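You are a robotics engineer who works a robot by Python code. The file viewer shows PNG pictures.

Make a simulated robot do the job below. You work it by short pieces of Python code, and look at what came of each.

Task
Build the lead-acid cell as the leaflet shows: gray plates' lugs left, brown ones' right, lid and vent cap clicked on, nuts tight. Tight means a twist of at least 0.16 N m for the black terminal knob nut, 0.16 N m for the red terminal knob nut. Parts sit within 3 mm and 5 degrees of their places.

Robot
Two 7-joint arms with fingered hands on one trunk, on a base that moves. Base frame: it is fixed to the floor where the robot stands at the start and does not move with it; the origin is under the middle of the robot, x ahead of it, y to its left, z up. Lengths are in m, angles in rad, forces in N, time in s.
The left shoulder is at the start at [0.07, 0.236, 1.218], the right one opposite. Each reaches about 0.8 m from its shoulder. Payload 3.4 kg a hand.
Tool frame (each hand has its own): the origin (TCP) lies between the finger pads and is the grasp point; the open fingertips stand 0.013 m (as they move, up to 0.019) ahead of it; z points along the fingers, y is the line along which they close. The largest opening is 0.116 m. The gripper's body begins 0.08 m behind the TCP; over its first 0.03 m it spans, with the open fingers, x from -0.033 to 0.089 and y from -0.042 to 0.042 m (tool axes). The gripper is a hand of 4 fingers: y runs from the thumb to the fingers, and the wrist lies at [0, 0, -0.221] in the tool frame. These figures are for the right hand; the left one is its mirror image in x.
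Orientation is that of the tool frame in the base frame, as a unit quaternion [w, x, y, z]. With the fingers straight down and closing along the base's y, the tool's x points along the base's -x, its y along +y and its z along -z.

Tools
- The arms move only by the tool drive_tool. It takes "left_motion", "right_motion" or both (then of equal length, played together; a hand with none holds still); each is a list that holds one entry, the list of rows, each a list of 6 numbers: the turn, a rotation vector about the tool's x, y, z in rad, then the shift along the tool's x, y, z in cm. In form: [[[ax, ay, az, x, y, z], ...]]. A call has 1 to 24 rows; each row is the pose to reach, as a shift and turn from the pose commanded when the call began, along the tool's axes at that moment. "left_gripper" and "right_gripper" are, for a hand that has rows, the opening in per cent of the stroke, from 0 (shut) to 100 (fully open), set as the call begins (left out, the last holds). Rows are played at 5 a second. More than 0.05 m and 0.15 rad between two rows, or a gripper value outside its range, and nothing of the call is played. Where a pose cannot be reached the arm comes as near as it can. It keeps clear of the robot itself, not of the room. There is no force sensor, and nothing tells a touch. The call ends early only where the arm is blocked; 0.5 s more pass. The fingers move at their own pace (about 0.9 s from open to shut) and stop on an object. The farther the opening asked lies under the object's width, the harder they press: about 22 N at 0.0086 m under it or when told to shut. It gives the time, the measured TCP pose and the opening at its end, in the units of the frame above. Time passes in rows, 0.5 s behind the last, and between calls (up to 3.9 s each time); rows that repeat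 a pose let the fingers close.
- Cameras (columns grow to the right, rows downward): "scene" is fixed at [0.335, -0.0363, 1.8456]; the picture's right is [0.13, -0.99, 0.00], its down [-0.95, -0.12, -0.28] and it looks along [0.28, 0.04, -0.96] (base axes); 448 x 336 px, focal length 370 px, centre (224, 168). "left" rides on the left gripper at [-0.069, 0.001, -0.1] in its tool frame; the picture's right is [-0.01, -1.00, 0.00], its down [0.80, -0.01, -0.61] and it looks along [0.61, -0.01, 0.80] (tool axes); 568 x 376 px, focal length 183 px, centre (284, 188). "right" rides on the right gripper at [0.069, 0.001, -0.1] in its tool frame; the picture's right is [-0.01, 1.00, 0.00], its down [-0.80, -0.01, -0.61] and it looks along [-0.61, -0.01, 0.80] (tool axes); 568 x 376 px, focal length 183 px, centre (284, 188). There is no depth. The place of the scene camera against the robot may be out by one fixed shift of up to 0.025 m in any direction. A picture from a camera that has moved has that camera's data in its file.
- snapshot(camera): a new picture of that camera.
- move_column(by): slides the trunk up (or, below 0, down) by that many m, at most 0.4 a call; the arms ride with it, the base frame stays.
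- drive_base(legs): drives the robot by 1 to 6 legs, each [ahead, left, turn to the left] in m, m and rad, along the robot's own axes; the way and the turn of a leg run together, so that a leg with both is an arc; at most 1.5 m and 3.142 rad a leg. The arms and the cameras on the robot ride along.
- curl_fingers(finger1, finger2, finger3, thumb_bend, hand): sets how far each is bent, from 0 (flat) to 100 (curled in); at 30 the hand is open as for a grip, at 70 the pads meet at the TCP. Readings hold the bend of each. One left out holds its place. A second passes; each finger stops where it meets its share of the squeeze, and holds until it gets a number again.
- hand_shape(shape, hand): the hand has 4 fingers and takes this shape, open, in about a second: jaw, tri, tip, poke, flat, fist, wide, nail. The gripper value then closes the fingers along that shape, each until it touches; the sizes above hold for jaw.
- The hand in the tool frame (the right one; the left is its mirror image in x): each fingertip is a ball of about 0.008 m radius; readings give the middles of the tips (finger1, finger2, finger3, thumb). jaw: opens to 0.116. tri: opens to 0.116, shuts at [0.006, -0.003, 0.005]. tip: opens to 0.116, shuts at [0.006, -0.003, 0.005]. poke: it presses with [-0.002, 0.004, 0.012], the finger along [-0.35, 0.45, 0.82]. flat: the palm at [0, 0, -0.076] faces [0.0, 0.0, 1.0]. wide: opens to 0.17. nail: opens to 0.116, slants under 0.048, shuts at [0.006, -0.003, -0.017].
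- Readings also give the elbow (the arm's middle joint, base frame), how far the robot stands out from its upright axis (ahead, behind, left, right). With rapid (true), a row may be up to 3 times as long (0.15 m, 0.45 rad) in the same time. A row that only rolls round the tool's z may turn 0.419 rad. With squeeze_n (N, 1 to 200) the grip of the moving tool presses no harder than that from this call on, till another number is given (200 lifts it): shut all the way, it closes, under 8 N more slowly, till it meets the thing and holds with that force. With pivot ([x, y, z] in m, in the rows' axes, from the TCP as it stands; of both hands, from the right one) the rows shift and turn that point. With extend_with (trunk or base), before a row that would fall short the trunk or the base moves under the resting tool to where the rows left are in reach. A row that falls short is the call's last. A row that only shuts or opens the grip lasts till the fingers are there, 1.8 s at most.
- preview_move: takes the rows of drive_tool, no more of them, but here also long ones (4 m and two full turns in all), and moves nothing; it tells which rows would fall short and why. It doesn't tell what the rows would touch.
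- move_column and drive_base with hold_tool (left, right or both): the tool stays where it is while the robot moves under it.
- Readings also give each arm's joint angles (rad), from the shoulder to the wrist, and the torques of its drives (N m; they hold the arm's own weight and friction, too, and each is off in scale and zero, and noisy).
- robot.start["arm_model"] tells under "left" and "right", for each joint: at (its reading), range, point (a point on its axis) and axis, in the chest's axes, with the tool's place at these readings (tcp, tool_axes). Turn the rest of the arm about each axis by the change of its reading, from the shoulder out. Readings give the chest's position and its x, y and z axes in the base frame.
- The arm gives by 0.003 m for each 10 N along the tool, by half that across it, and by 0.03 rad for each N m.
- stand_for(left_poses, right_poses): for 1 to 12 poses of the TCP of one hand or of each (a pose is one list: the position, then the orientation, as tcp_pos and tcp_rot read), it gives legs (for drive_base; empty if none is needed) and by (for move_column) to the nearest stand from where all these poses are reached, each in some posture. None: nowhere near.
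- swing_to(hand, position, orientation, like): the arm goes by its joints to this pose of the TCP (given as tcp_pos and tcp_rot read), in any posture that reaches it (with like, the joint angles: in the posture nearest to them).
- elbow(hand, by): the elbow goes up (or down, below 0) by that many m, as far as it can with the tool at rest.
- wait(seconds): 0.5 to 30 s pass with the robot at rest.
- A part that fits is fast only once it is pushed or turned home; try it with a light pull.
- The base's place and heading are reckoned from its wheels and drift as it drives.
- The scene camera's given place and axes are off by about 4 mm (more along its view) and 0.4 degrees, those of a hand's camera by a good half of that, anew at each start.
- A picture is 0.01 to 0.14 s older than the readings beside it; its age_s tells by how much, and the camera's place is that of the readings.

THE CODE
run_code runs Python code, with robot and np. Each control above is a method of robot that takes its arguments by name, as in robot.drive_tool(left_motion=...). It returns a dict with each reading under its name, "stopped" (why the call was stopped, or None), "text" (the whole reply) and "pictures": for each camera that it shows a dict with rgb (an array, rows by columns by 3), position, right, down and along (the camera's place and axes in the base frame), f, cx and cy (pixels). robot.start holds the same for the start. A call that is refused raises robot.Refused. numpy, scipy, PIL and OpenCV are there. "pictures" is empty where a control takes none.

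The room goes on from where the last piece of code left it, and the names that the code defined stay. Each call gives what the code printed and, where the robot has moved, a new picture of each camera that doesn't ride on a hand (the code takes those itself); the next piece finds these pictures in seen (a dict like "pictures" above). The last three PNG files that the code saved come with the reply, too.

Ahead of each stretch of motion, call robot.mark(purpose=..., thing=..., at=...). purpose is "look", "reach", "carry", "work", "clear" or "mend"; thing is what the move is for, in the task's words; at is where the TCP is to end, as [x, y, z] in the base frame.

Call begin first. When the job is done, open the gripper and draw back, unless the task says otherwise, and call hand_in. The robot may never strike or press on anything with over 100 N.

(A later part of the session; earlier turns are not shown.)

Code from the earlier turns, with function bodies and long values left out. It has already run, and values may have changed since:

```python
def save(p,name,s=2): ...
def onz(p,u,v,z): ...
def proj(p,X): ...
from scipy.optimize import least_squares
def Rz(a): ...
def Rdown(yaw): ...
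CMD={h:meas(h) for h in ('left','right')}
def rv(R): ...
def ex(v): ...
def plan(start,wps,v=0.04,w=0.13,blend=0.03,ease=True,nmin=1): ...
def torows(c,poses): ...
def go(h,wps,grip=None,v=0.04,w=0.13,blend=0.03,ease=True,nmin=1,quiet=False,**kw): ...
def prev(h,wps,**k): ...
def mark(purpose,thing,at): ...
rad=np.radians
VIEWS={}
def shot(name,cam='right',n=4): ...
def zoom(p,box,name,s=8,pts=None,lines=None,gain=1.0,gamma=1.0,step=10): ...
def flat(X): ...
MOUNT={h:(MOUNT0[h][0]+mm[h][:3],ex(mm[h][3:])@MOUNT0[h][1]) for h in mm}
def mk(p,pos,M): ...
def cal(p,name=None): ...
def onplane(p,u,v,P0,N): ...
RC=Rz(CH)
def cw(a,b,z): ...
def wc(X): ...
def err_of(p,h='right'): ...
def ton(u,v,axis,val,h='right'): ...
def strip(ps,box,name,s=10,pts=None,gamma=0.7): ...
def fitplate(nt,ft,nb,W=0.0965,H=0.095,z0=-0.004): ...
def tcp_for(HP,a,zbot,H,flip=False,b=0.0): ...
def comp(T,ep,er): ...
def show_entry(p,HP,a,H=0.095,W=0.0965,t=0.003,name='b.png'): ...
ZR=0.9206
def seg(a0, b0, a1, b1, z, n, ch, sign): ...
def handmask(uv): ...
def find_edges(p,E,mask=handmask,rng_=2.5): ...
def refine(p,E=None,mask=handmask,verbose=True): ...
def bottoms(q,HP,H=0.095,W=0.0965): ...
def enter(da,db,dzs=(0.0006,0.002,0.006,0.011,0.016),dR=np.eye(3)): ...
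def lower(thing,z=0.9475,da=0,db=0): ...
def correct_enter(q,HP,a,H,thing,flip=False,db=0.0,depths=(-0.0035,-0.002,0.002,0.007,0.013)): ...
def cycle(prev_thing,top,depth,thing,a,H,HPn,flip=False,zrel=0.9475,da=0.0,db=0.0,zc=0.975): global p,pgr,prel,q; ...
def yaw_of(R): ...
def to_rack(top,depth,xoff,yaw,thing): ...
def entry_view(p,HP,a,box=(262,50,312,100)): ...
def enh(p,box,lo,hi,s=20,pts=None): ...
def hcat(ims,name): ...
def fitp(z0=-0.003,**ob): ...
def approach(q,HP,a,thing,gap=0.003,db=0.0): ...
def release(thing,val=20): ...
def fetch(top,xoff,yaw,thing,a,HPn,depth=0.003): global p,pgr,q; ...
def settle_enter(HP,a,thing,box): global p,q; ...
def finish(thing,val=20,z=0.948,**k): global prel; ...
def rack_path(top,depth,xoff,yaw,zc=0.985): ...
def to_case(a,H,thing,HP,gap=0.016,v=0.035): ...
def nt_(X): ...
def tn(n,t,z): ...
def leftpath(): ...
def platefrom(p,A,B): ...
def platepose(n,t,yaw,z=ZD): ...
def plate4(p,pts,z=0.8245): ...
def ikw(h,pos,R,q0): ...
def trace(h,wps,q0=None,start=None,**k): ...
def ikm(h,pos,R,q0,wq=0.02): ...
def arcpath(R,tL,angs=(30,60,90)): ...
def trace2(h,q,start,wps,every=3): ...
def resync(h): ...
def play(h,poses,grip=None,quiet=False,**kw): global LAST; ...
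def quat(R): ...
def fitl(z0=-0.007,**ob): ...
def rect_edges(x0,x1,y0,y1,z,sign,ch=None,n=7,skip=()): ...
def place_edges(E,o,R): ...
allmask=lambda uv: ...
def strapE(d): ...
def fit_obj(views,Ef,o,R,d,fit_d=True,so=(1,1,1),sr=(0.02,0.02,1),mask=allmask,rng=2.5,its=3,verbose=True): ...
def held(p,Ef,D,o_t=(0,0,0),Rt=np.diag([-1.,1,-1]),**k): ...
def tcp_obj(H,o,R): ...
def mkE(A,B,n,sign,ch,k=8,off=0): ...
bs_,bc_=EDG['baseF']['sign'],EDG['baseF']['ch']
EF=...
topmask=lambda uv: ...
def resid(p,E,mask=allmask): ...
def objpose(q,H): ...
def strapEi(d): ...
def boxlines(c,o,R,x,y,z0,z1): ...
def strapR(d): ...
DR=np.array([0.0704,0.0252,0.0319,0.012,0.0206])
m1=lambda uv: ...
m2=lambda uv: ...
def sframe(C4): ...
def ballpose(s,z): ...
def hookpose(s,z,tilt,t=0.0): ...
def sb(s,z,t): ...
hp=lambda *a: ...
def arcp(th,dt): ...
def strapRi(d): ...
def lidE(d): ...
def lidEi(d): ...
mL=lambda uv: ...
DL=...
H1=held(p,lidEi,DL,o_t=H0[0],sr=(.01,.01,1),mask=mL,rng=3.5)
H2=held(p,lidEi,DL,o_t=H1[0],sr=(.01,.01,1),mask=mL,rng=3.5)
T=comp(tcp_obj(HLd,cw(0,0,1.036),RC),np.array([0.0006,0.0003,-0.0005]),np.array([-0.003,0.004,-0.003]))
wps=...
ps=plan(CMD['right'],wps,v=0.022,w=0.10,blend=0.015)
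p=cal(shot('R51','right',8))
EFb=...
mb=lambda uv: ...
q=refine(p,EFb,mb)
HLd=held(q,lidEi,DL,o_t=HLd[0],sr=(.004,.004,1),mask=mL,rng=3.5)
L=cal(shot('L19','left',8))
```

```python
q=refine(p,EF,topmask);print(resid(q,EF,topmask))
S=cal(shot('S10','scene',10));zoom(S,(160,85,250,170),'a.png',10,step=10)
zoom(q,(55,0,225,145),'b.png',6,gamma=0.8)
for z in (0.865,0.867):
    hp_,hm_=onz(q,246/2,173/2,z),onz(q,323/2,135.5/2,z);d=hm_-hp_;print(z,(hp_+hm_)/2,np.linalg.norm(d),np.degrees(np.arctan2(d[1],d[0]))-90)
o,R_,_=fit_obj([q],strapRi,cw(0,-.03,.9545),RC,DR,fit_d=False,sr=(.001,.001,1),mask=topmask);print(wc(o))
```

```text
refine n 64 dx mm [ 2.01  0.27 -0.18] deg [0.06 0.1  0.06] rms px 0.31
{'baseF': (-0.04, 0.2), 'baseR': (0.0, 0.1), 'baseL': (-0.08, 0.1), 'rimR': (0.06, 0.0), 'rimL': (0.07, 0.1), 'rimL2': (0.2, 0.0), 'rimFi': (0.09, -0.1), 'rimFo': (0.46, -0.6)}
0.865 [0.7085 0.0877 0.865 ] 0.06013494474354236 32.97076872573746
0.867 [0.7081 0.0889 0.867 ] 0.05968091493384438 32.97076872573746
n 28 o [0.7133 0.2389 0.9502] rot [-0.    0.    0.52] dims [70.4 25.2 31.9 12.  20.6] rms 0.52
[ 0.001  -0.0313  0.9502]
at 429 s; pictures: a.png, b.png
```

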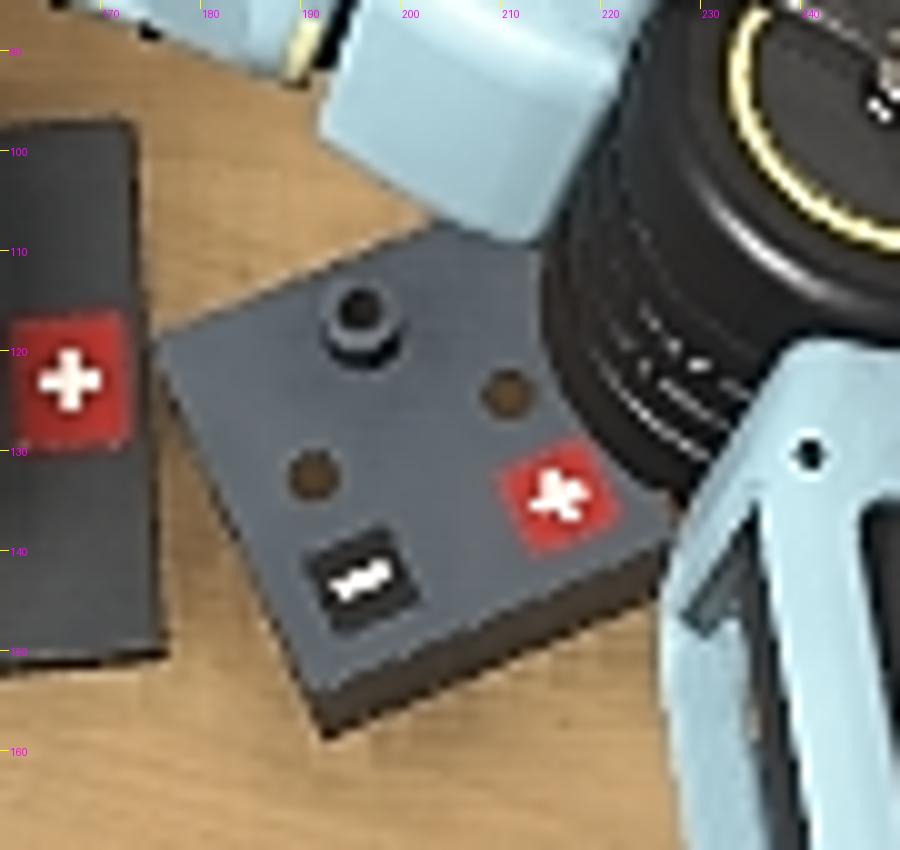

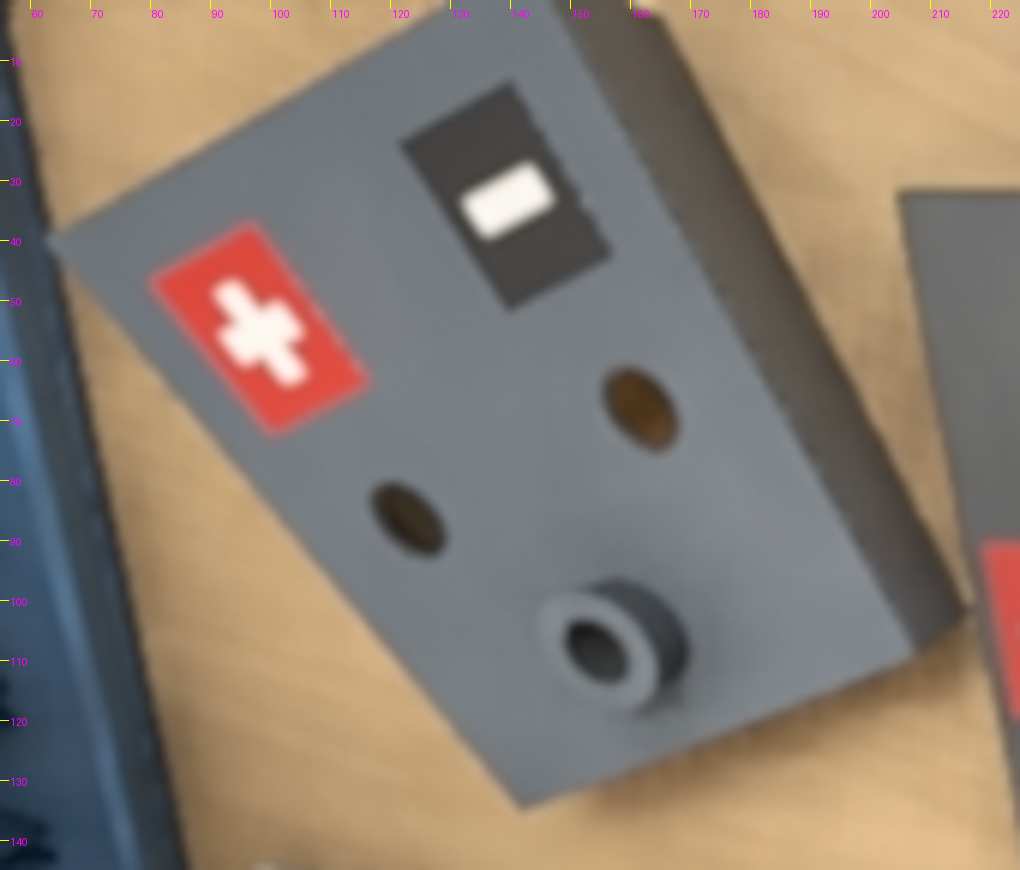

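```python
oL=np.array([0.7084,0.0882,0.866]);LY=rad(33.0)
hov=oL+[0,0,0.03];c=CMD['right']
wps=[(cw(-0.025,-0.13,1.02),Rdown(rad(25))),(hov+[0,0,0.03],Rdown(LY)),(hov,Rdown(LY),0.015)]
mark('mend','lid',oL)
LAST=robot.hand_shape(shape='jaw',hand='right')
go('right',wps,v=0.035,blend=0.02)
p=cal(shot('R52','right',8));save(p,'a.png',2);print(p['tips'],err_of(p))
mL2=lambda uv:(uv[...,1]<158)&(abs(uv[...,0]-287)<90)|((abs(uv[...,0]-287)<55)&(abs(uv[...,0]-287)>19))
o,R_,_=fit_obj([p],lidEi,oL,Rz(LY),DL,fit_d=False,sr=(1e-4,1e-4,1),mask=mL2,rng=4,its=4)
E=place_edges(lidE(DL),o,R_);zoom(p,(170,50,400,250),'b.png',5,gamma=0.8,pts=np.vstack([proj(p,e['P']) for e in E.values()]))
```

```text
right t 433.1 pos [0.7088 0.0877 0.8954] err mm [ 0.4 -0.5 -0.6] rot err deg [-0.07  0.22 -0.37] gap 0.1161 q [1.079, 1.0, -1.279, 1.843, -1.854, 1.515, 2.318] chestz 1.2164 stopped None
[[ 0.019   0.065   0.0049]
 [-0.0196  0.066   0.0052]
 [-0.0184 -0.0651  0.005 ]
 [ 0.019  -0.0663  0.0045]] (array([-0.0001, -0.0002, -0.0006]), array([-0.0002,  0.0045, -0.0063]))
n 57 o [0.7074 0.0883 0.8659] rot [-0.   -0.   -0.26] dims [118.09 112.    20.35  46.55  17.12  43.35] rms 0.18
at 433 s; pictures: scene, a.png, b.png
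```

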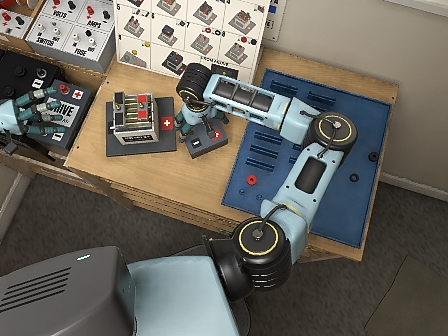

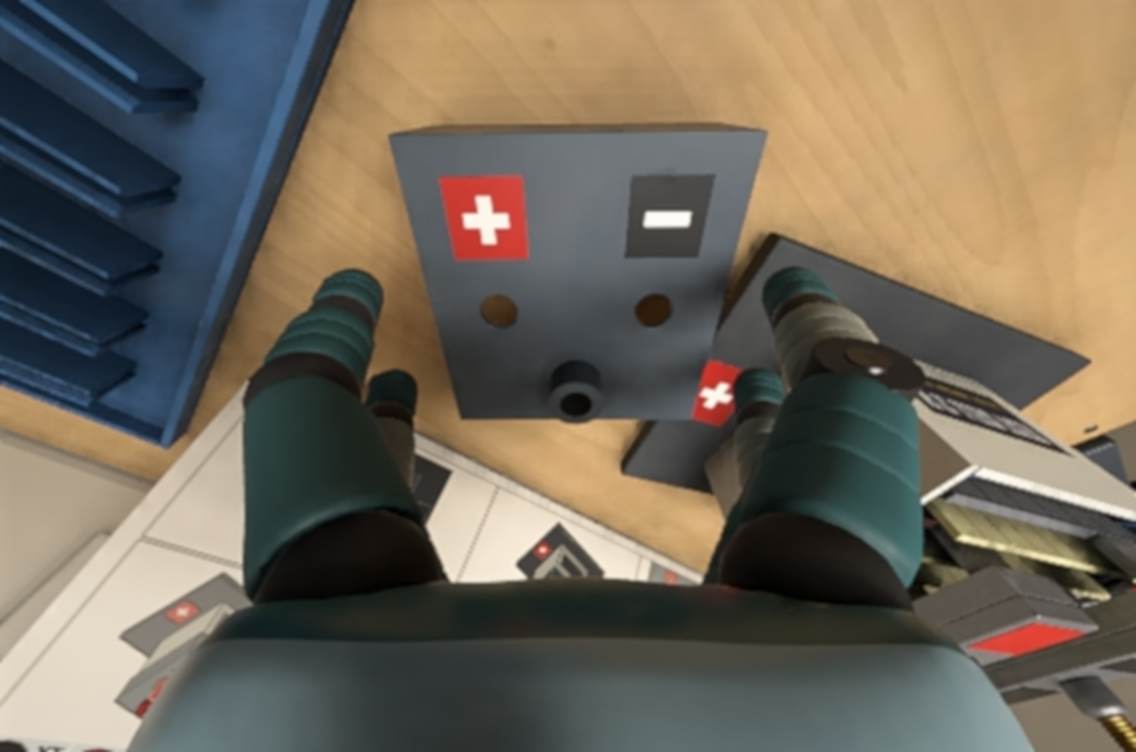

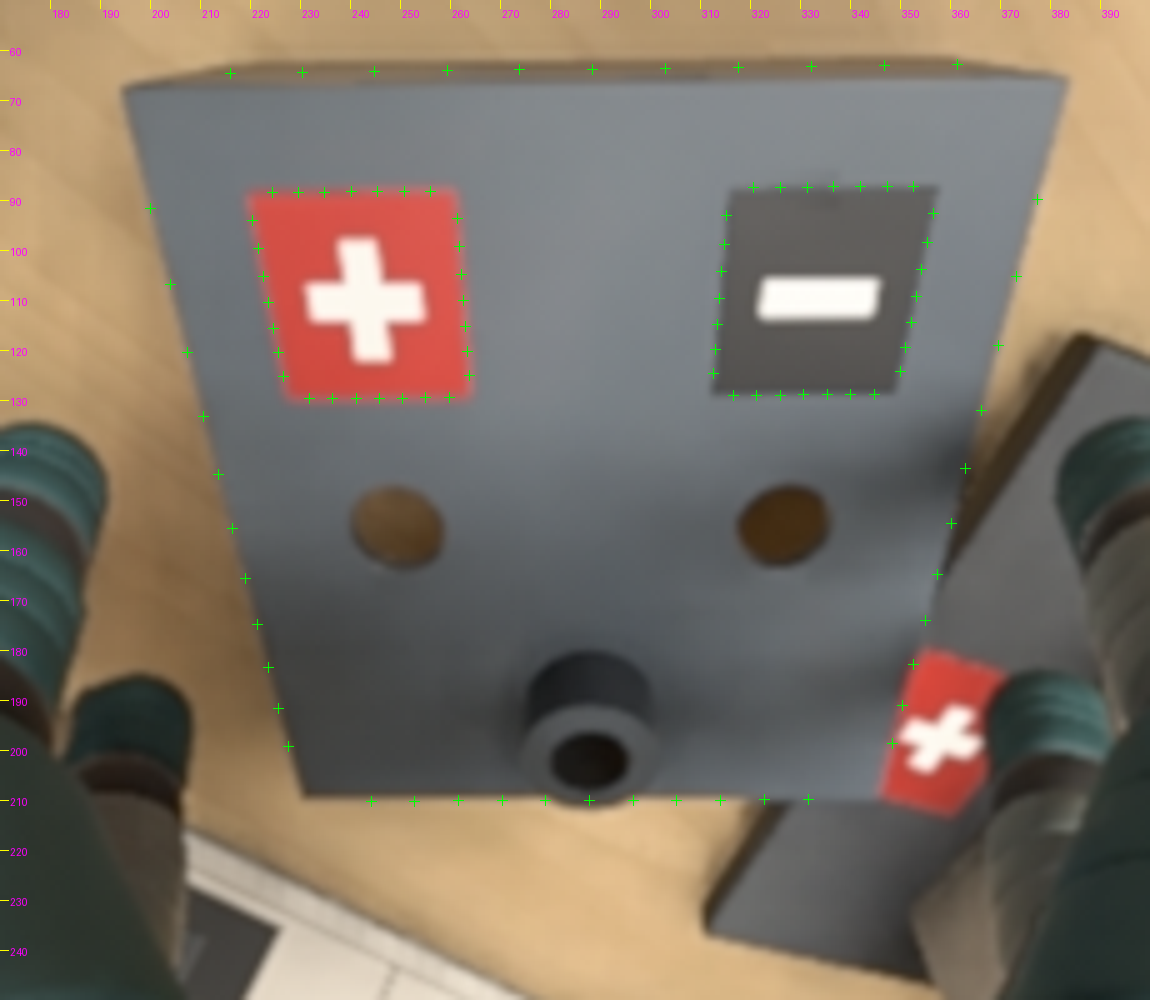

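```python
oL=o;LY=np.arctan2(R_[1,0],R_[0,0]);ep,er=err_of(p)
Tg=comp((np.r_[oL[:2],0.8645],Rdown(LY)),ep,er*0.9)
go('right',[Tg],v=0.008)
p=cal(shot('R53','right',8));save(p,'a.png',2);print(p['te'][0],err_of(p),p['tips'])
H0=held(p,lidEi,DL,o_t=(0,0,-0.0015),sr=(.002,.002,1),mask=mL,rng=3.5)
```

```text
right t 434.7 pos [0.7062 0.0876 0.8658] err mm [-1.3 -0.9  0.7] rot err deg [ 0.04  0.48 -0.54] gap 0.1161 q [1.063, 0.984, -1.346, 1.805, -1.887, 1.436, 2.316] chestz 1.2162 stopped None
[0.7076 0.0888 0.865 ] (array([ 0.0001,  0.0002, -0.0001]), array([ 0.0009,  0.0073, -0.0083])) [[ 0.0189  0.0664  0.005 ]
 [-0.0196  0.066   0.0052]
 [-0.0184 -0.0651  0.005 ]
 [ 0.019  -0.0663  0.0045]]
held at mm [ 0.06 -0.24 -1.04] rot [-0.33 -0.19  0.  ]
at 435 s; pictures: scene, a.png
```

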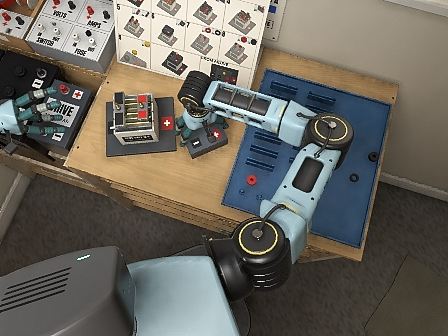

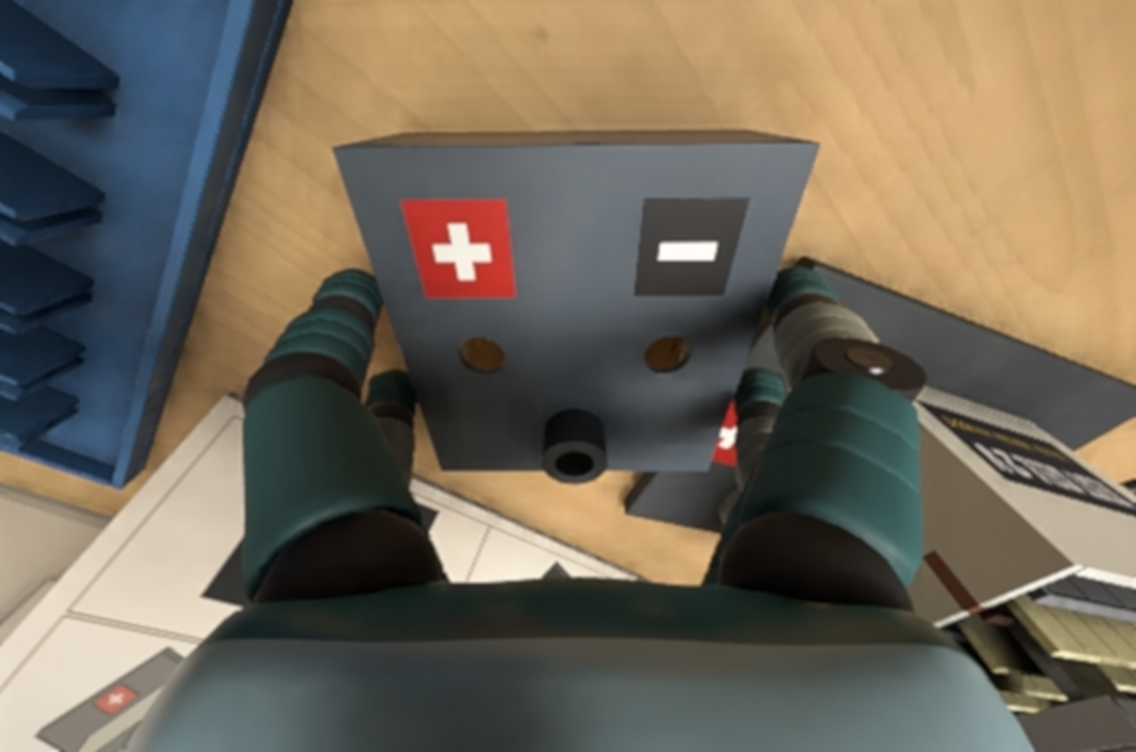

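```python
c=CMD['right'];Tg=(c[0]-[0,0,0.001],c[1])
mark('work','grip lid',Tg[0])
play('right',[Tg,Tg,Tg,Tg],grip=0)
p=cal(shot('R54','right',8));save(p,'a.png',2);print(p['te'][0],err_of(p),p['tips'],LAST['right_bend'])
H0=held(p,lidEi,DL,o_t=H0[0],sr=(.002,.002,1),mask=mL,rng=3.5)
zoom(p,(355,120,445,230),'b.png',8,gamma=0.7)
```

```text
right t 435.7 pos [0.7064 0.0876 0.8662] err mm [-1.1 -0.9  2.1] rot err deg [-0.04  0.34 -0.29] gap 0.1112 q [1.063, 0.983, -1.344, 1.803, -1.887, 1.436, 2.314] chestz 1.2166 stopped None
[0.7078 0.0888 0.8655] (array([0.0003, 0.0002, 0.0013]), array([ 0.0007,  0.0055, -0.0059])) [[ 0.0191  0.0618  0.0066]
 [-0.019   0.0612  0.006 ]
 [-0.019  -0.063   0.0058]
 [ 0.0189 -0.0607  0.0051]] [33.0, 33.0, 33.0, 32.0]
held at mm [ 0.24 -0.12 -0.55] rot [-0.19 -0.05  0.01]
at 436 s; pictures: scene, a.png, b.png
```

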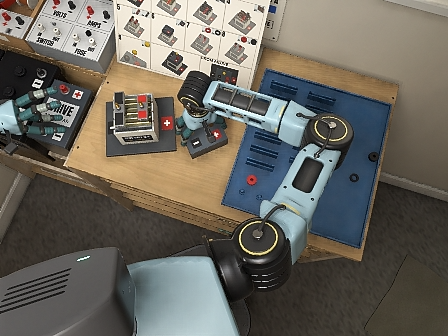

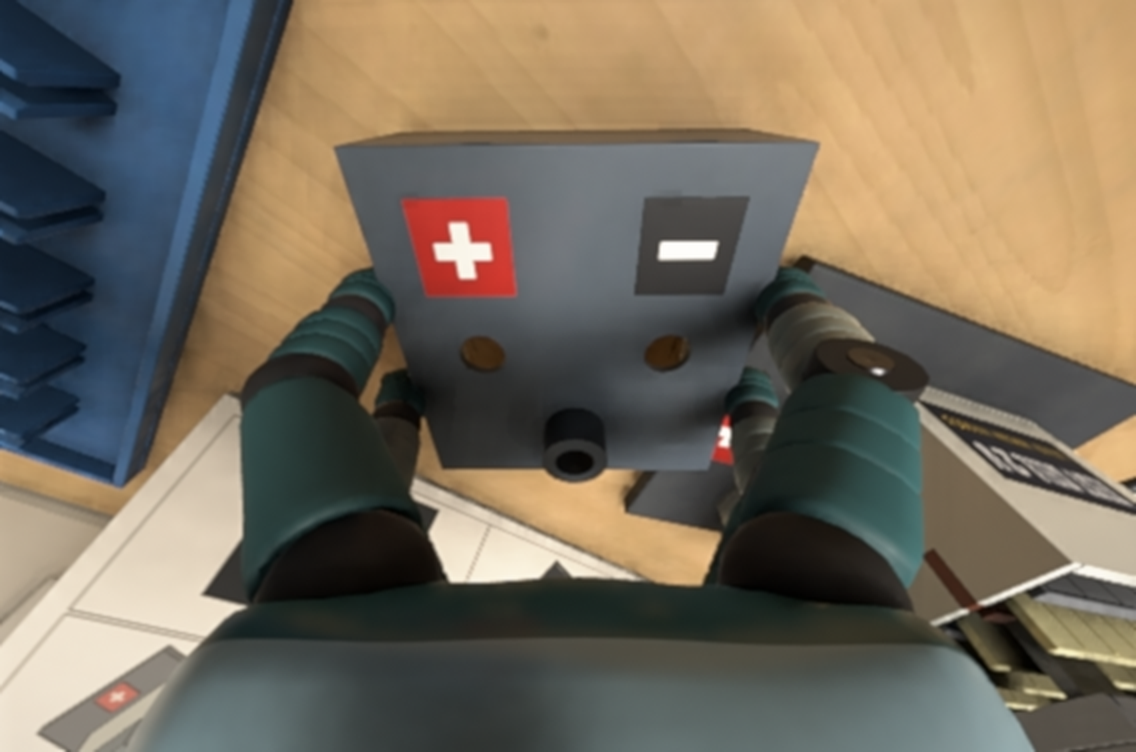

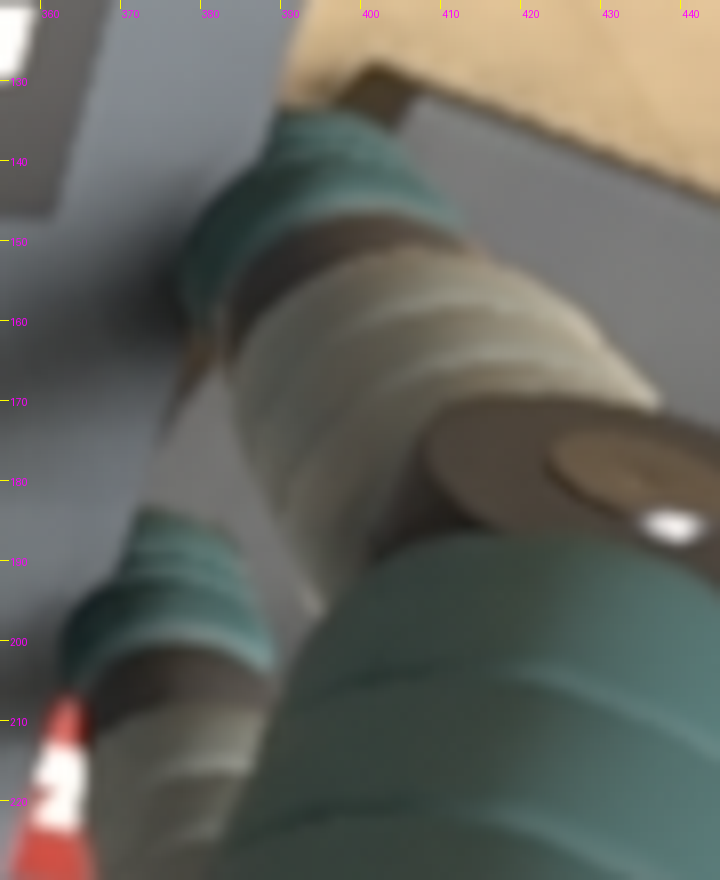

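```python
c=CMD['right'];mark('carry','lid',cw(0,0,0.96))
go('right',[(c[0]+RC@[0,-0.002,0.022],c[1])],v=0.008)
p=cal(shot('R55','right',8));print(p['tips'],err_of(p),LAST['right_bend']);save(p,'a.png',1.5)
H1=held(p,lidEi,DL,o_t=H0[0],sr=(.01,.01,1),mask=mL,rng=3.5)
```

```text
right t 437.2 pos [0.7073 0.0871 0.8863] err mm [-0.7  0.5  0.2] rot err deg [-0.07  0.45 -0.43] gap 0.1111 q [1.089, 1.005, -1.321, 1.84, -1.857, 1.482, 2.321] chestz 1.2165 stopped None
[[ 0.0191  0.0618  0.0066]
 [-0.019   0.0612  0.006 ]
 [-0.019  -0.063   0.0058]
 [ 0.0189 -0.0607  0.0051]] (array([-0.0009,  0.0003, -0.0001]), array([-0.0012,  0.0075, -0.0081])) [33.0, 33.0, 33.0, 32.0]
held at mm [ 0.24  0.06 -0.22] rot [-0.66 -0.09 -0.09]
at 437 s; pictures: scene, a.png
```

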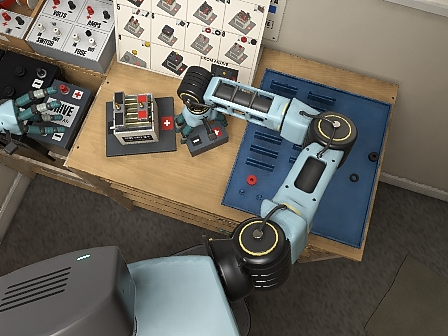

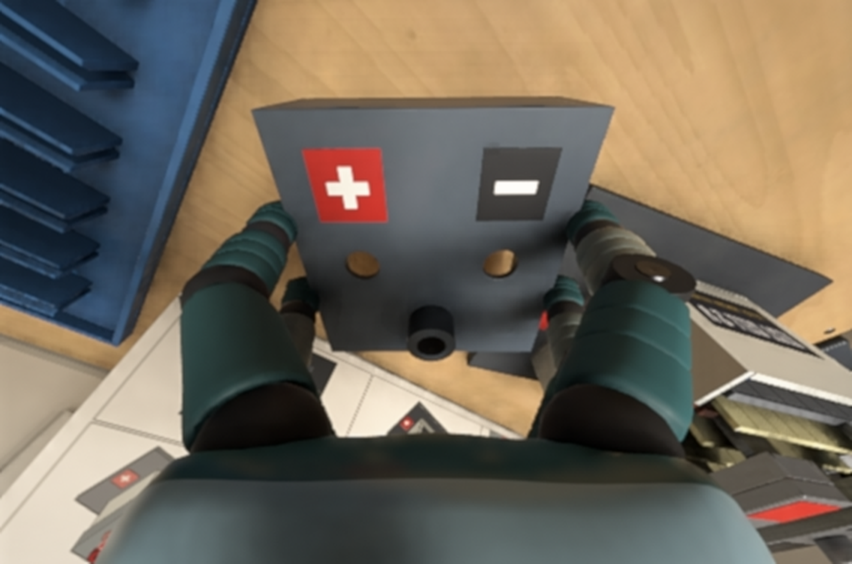

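```python
def bez(start,ctrl,end,N):
    P=[np.array(start[0])]+[np.array(x) for x in ctrl]+[np.array(end[0])];from math import comb
    n=len(P)-1;u=np.linspace(0,1,400)
    B=sum(comb(n,i)*(u**i*(1-u)**(n-i))[:,None]*P[i] for i in range(n+1));s=np.r_[0,np.cumsum(np.linalg.norm(np.diff(B,axis=0),axis=1))];s/=s[-1]
    t=np.arange(1,N+1)/N;m=0.5*(1-np.cos(np.pi*t));dv=rv(start[1].T@end[1])
    return [(np.array([np.interp(x,s,B[:,j]) for j in range(3)]),start[1]@ex(dv*x)) for x in m]
HLd=held(p,lidEi,DL,o_t=H1[0],sr=(.002,.002,1),mask=mL,rng=3.5)
T=comp(tcp_obj(HLd,cw(0,0,1.038),RC),np.array([0.0010,0.0005,-0.001]),np.array([-0.005,0.002,-0.002]))
ps=bez(CMD['right'],[cw(-0.035,-0.178,1.03),cw(-0.02,-0.17,1.065)],T,18)
print([(round(float(wc(x[0])[1]),3),round(float(x[0][2]),3),round(np.degrees(yaw_of(x[1])))) for x in ps])
print(robot.preview_move(right_motion=[torows(CMD['right'],ps)])['text'][:100])
```

```text
held at mm [ 0.25  0.05 -0.16] rot [-0.36 -0.01  0.  ]
[(-0.178, 0.888, 33), (-0.178, 0.895, 32), (-0.178, 0.907, 32), (-0.178, 0.922, 31), (-0.177, 0.941, 30), (-0.176, 0.962, 28), (-0.172, 0.986, 27), (-0.164, 1.01, 25), (-0.148, 1.031, 23), (-0.125, 1.042, 22), (-0.1, 1.046, 20), (-0.076, 1.047, 18), (-0.054, 1.045, 17), (-0.036, 1.044, 16), (-0.02, 1.042, 15), (-0.009, 1.04, 14), (-0.003, 1.039, 14), (-0.0, 1.039, 14)]
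every row is in reach
right fingertips at the last pose, as now bent (base frame): [[0.672, 0.325, 1
at 437 s; pictures: scene
```

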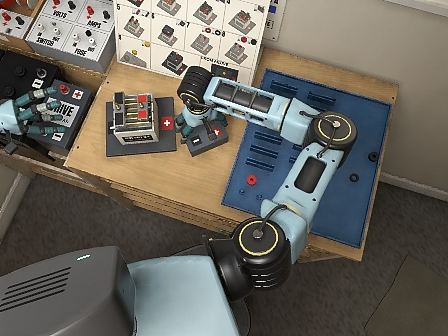

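```python
play('right',ps)
p=cal(shot('R56','right',8));save(p,'a.png',2);print(p['tips'])
print(resid(p,EFb,mb));q=refine(p,EFb,mb)
HLd=held(q,lidEi,DL,o_t=HLd[0],sr=(.004,.004,1),mask=mL,rng=3.5);objpose(q,HLd)
L=cal(shot('L20','left',8));zoom(L,(185,5,345,165),'b.png',6,gamma=0.7)
```

```text
right t 441.1 pos [0.7051 0.2688 1.0378] err mm [ 0.7  0.2 -1. ] rot err deg [-0.09  0.32 -0.24] gap 0.1111 q [1.438, 0.374, -1.23, 1.337, -1.758, 1.812, 2.761] chestz 1.2165 stopped None
[[ 0.0191  0.0618  0.0066]
 [-0.019   0.0612  0.006 ]
 [-0.0193 -0.0619  0.0054]
 [ 0.0189 -0.0607  0.0051]]
{'baseF': (0.09, 0.1), 'baseR': (0.22, -0.1), 'baseL': (-0.18, 0.0)}
refine n 26 dx mm [ 0.03  0.26 -0.01] deg [0.02 0.   0.05] rms px 0.1
held at mm [0.12 0.09 0.14] rot [-0.96 -0.22 -0.23]
object at mm [  -0.2    0.7 1037.9] rot deg [-0.39 -0.02 -0.25]
at 441 s; pictures: scene, a.png, b.png
```

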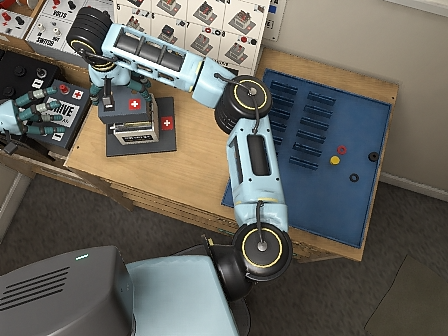

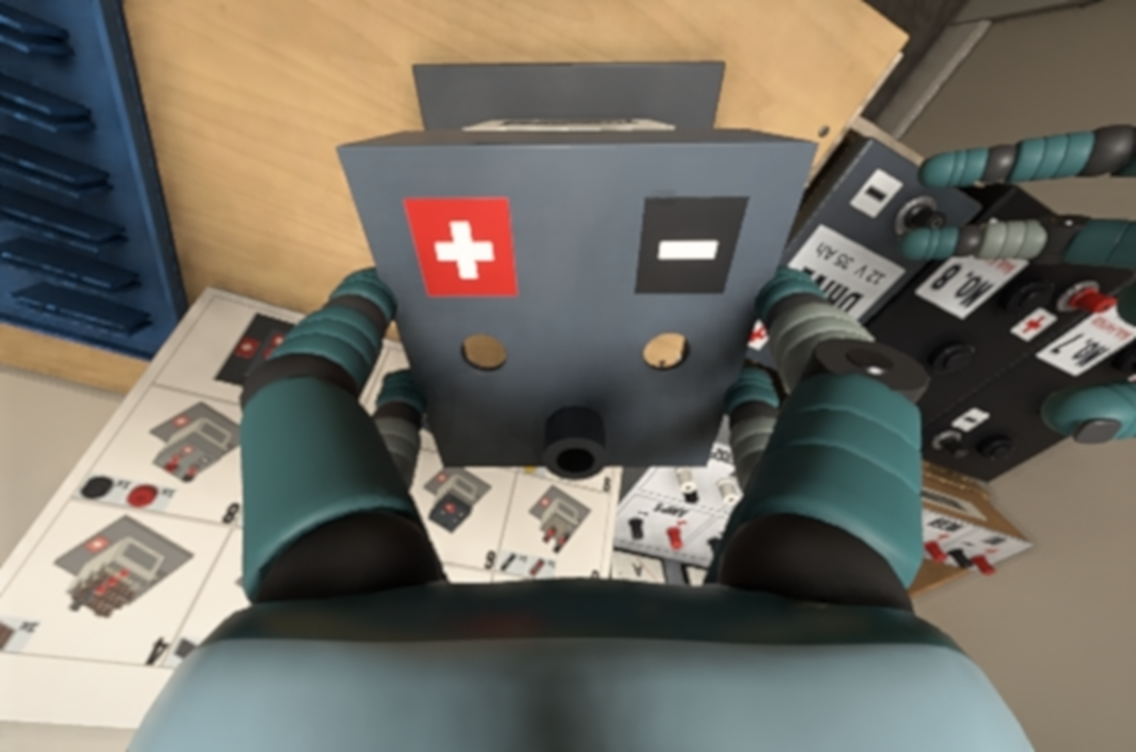

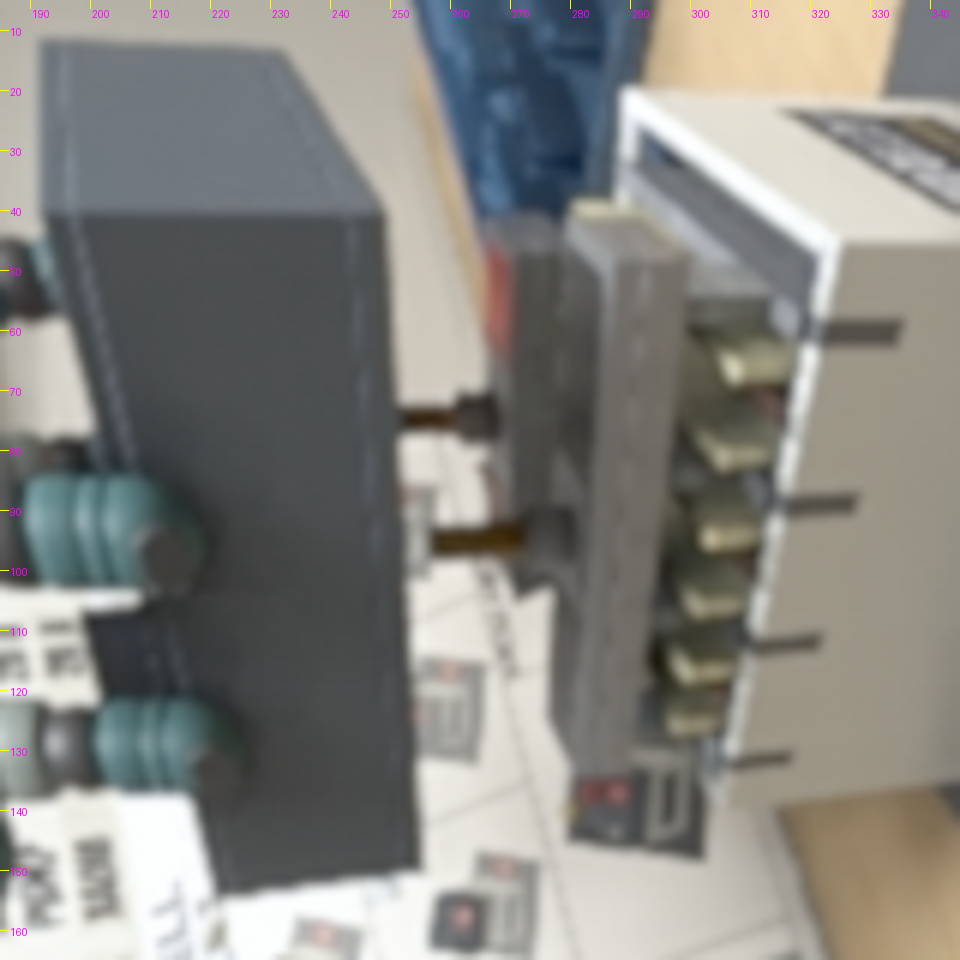

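```python
ep,er=err_of(q);T=comp(tcp_obj(HLd,cw(0,0,0.982),RC),ep,er);c=CMD['right']
print(np.round(RC.T@(T[0]-c[0])*1e3,1),np.round(np.degrees(RC.T@rv(T[1]@c[1].T)),2))
go('right',[(T[0]+[0,0,0.04],T[1]),(T[0],T[1],0.008)],v=0.01,blend=0.006)
p=cal(shot('R57','right',8));save(p,'a.png',2);print(p['tips'])
print(resid(p,EFb,mb));q=refine(p,EFb,mb)
HLd=held(q,lidEi,DL,o_t=HLd[0],sr=(.004,.004,1),mask=mL,rng=3.5);objpose(q,HLd)
L=cal(shot('L21','left',8));zoom(L,(215,5,375,165),'b.png',6,gamma=0.7)
zoom(q,(220,155,355,200),'c.png',8,gamma=0.7,pts=proj(q,[cw(0.0003,-.0305,.9835),cw(.0002,.0303,.9835)]))
```

```text
[  0.2  -0.7 -55.9] [0.39 0.02 0.25]
right t 443.3 pos [0.7066 0.2677 0.9813] err mm [ 1.8 -0.3 -1.6] rot err deg [-0.46  0.21 -0.49] gap 0.1111 q [1.347, 0.391, -1.278, 1.349, -1.813, 1.71, 2.751] chestz 1.2165 stopped None
[[ 0.0191  0.0618  0.0066]
 [-0.019   0.0612  0.006 ]
 [-0.0193 -0.0619  0.0054]
 [ 0.0189 -0.0607  0.0051]]
{'baseF': (-0.2, 0.5), 'baseR': (0.73, 0.0), 'baseL': (-0.75, 0.0)}
refine n 26 dx mm [-0.3   0.7  -0.02] deg [0.03 0.01 0.07] rms px 0.1
held at mm [0.12 0.09 0.16] rot [-0.83 -0.26 -0.2 ]
object at mm [  0.6  -0.7 981.7] rot deg [-0.21 -0.09 -0.18]
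at 443 s; pictures: scene, a.png, b.png, c.png
```

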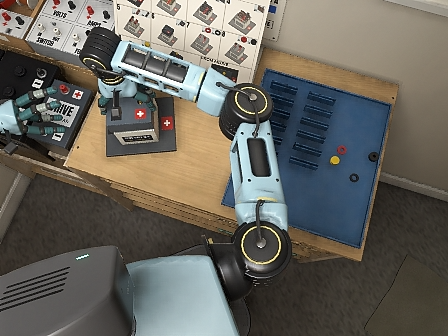

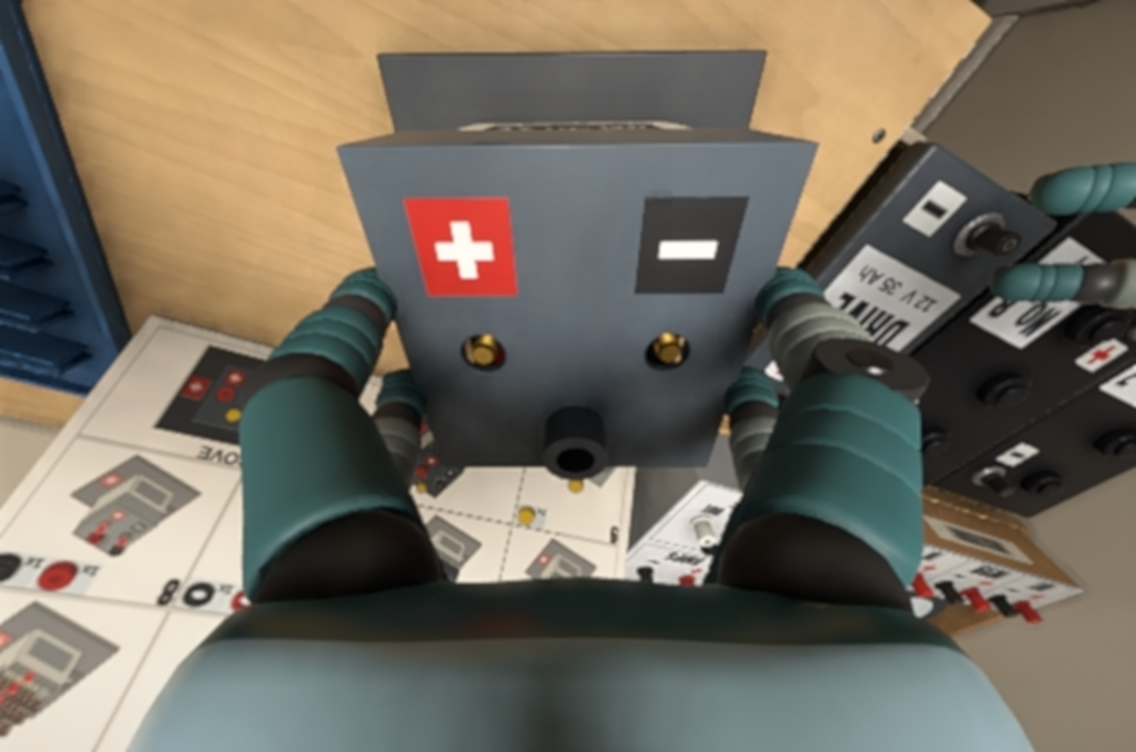

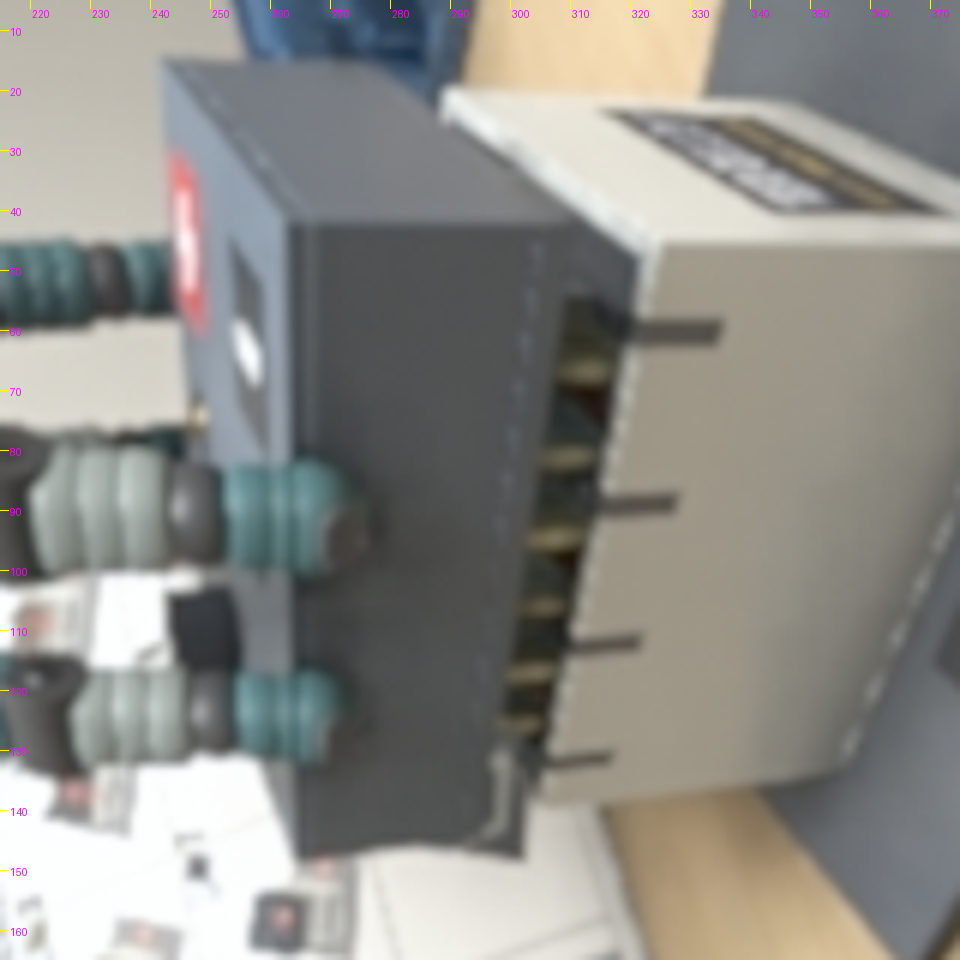

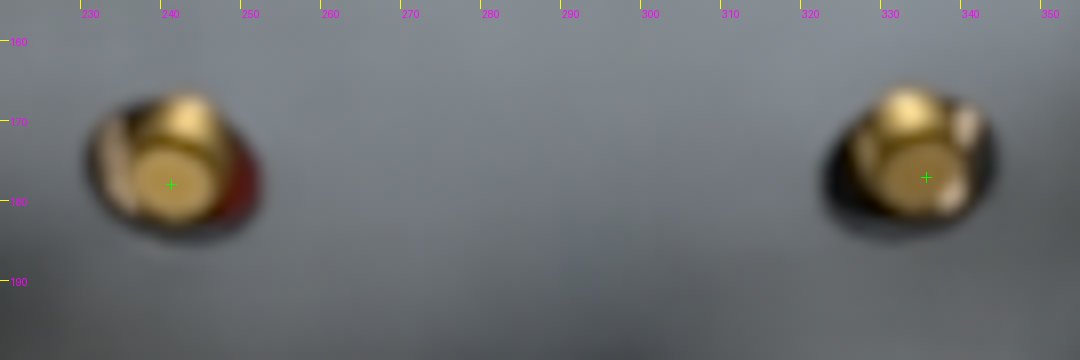

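```python
p0,R0_=CMD['right'];d=RC@np.array([-0.0004,0.0007,0]);dR=ex(RC@rad(np.array([0.15,0,0.15])))
mark('carry','lid',p0-[0,0,0.02])
play('right',[(p0+d-[0,0,z],dR@R0_) for z in (0.001,0.004,0.008,0.012,0.015,0.018,0.020)])
def lidlook(n):
    global p,q,HLd,L
    p=cal(shot('R'+n,'right',8));print(p['tips'])
    q=refine(p,EFb,mb);HLd=held(q,lidEi,DL,o_t=HLd[0],sr=(.004,.004,1),mask=mL,rng=3.5);objpose(q,HLd);print('err',err_of(q),LAST['right_joint torques'])
    L=cal(shot('L'+n,'left',8));zoom(L,(225,5,385,165),'b.png',6,gamma=0.7);save(p,'a.png',1.5)
lidlook('58')
```

```text
right t 445.1 pos [0.7032 0.27   0.9685] err mm [-1.   1.4  5.6] rot err deg [-0.75 -0.54 -0.08] gap 0.1111 q [1.33, 0.384, -1.297, 1.344, -1.84, 1.684, 2.745] chestz 1.216 stopped None
[[ 0.0191  0.0618  0.0066]
 [-0.019   0.0612  0.006 ]
 [-0.0187 -0.0624  0.0062]
 [ 0.0189 -0.0607  0.0051]]
refine n 26 dx mm [0.14 0.19 0.13] deg [ 0.01 -0.    0.05] rms px 0.07
held at mm [0.24 0.14 0.14] rot [-1.58 -2.14 -0.12]
object at mm [ -1.9   1.3 968.4] rot deg [-1.3  -2.74  0.41]
err (array([-0.001 ,  0.0012,  0.0056]), array([-0.013 , -0.0111,  0.0003])) [10.04, 0.85, 2.49, 0.04, 0.05, -0.17, 0.04]
at 445 s; pictures: scene, b.png, a.png
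```

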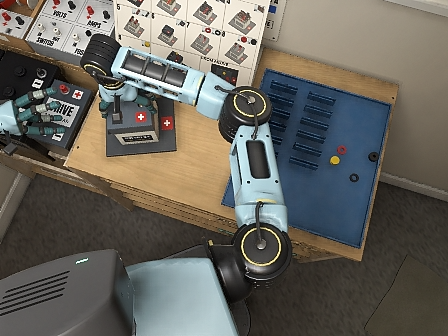

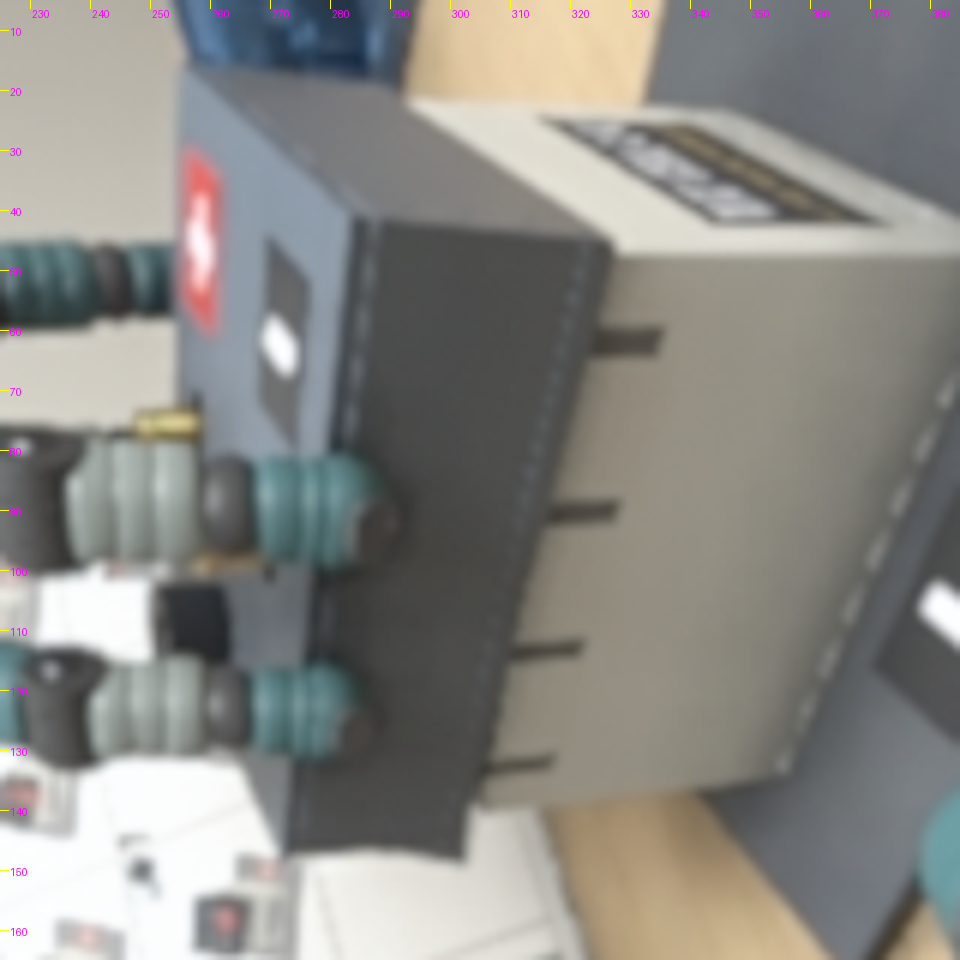

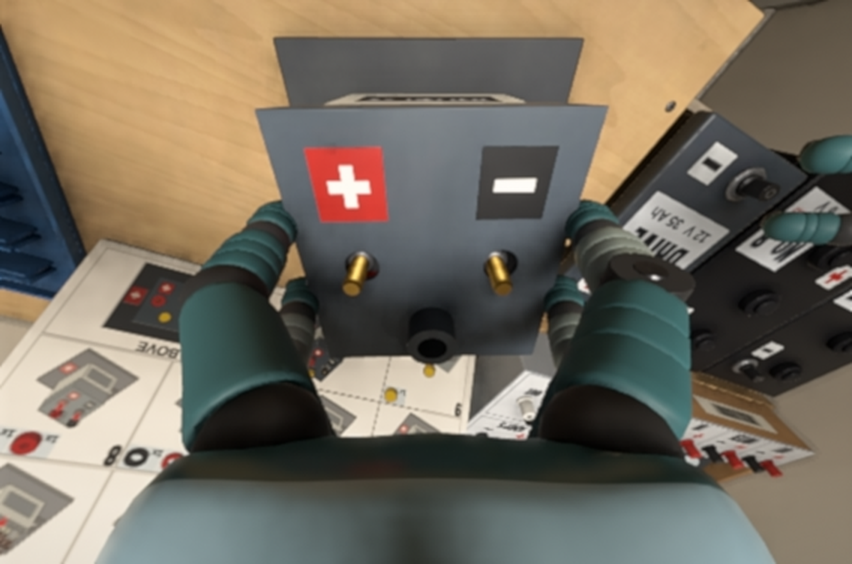

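```python
L20=cal(VIEWS['L20']);L58=cal(VIEWS['L58'])
def lfit(L):
    # camera trimmed on the case's fixed corners
    return L
def solvecam(L,obs):
    tp,TR=L['te'];mp,mR=MOUNT['left']
    def cam(x): R=ex(x[3:])@TR;return mk(L,tp+x[:3]+R@mp,R@mR)
    P=np.array([o[0] for o in obs]);U=np.array([o[1] for o in obs])
    s=least_squares(lambda x:np.r_[((proj(cam(x),P)-U)/0.4).ravel(),x[:3]/0.0015,x[3:]/0.004],np.zeros(6),x_scale=1e-3);print(np.round(s.x*1e3,1),np.round(s.fun[:-6]*0.4,1));return cam(s.x)
Lc=solvecam(L20,[(cw(-.055,.053,ZR),(325,45.3)),(cw(-.055,-.053,ZR),(289.5,19.8)),(cw(.055,.053,ZR),(305,139.2)),(cw(0.0002,.0303,.9835),(257,95)),])
nb=RC[:,1]
for nm,(u,v) in dict(topFL=(192.5,40.3),lineTop=(196.3,40.3),lineBot=(243,40.3),botFL=(249,40.3),botBL=(255.5,149.5),topBL=(221.5,154)).items(): print(nm,np.round(wc(onplane(Lc,u,v,cw(0,.0565,0),nb))*1e3,1))
zoom(L20,(185,5,265,60),'a.png',12,gamma=0.55,step=5);zoom(L58,(270,10,345,155),'b.png',7,gamma=0.55,step=5)
```

```text
[ 0.2  2.   0.6 -0.8  4.   4.7] [-0.3 -0.6  0.2  0.1  0.1  0.2  0.1  0.7]
topFL [ -57.6   56.5 1038.7]
lineTop [ -57.6   56.5 1035.9]
lineBot [-58.1  56.5 999.4]
botFL [-58.2  56.5 994.4]
botBL [ 58.3  56.5 993.2]
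topBL [  58.2   56.5 1037. ]
at 445 s; pictures: a.png, b.png
```

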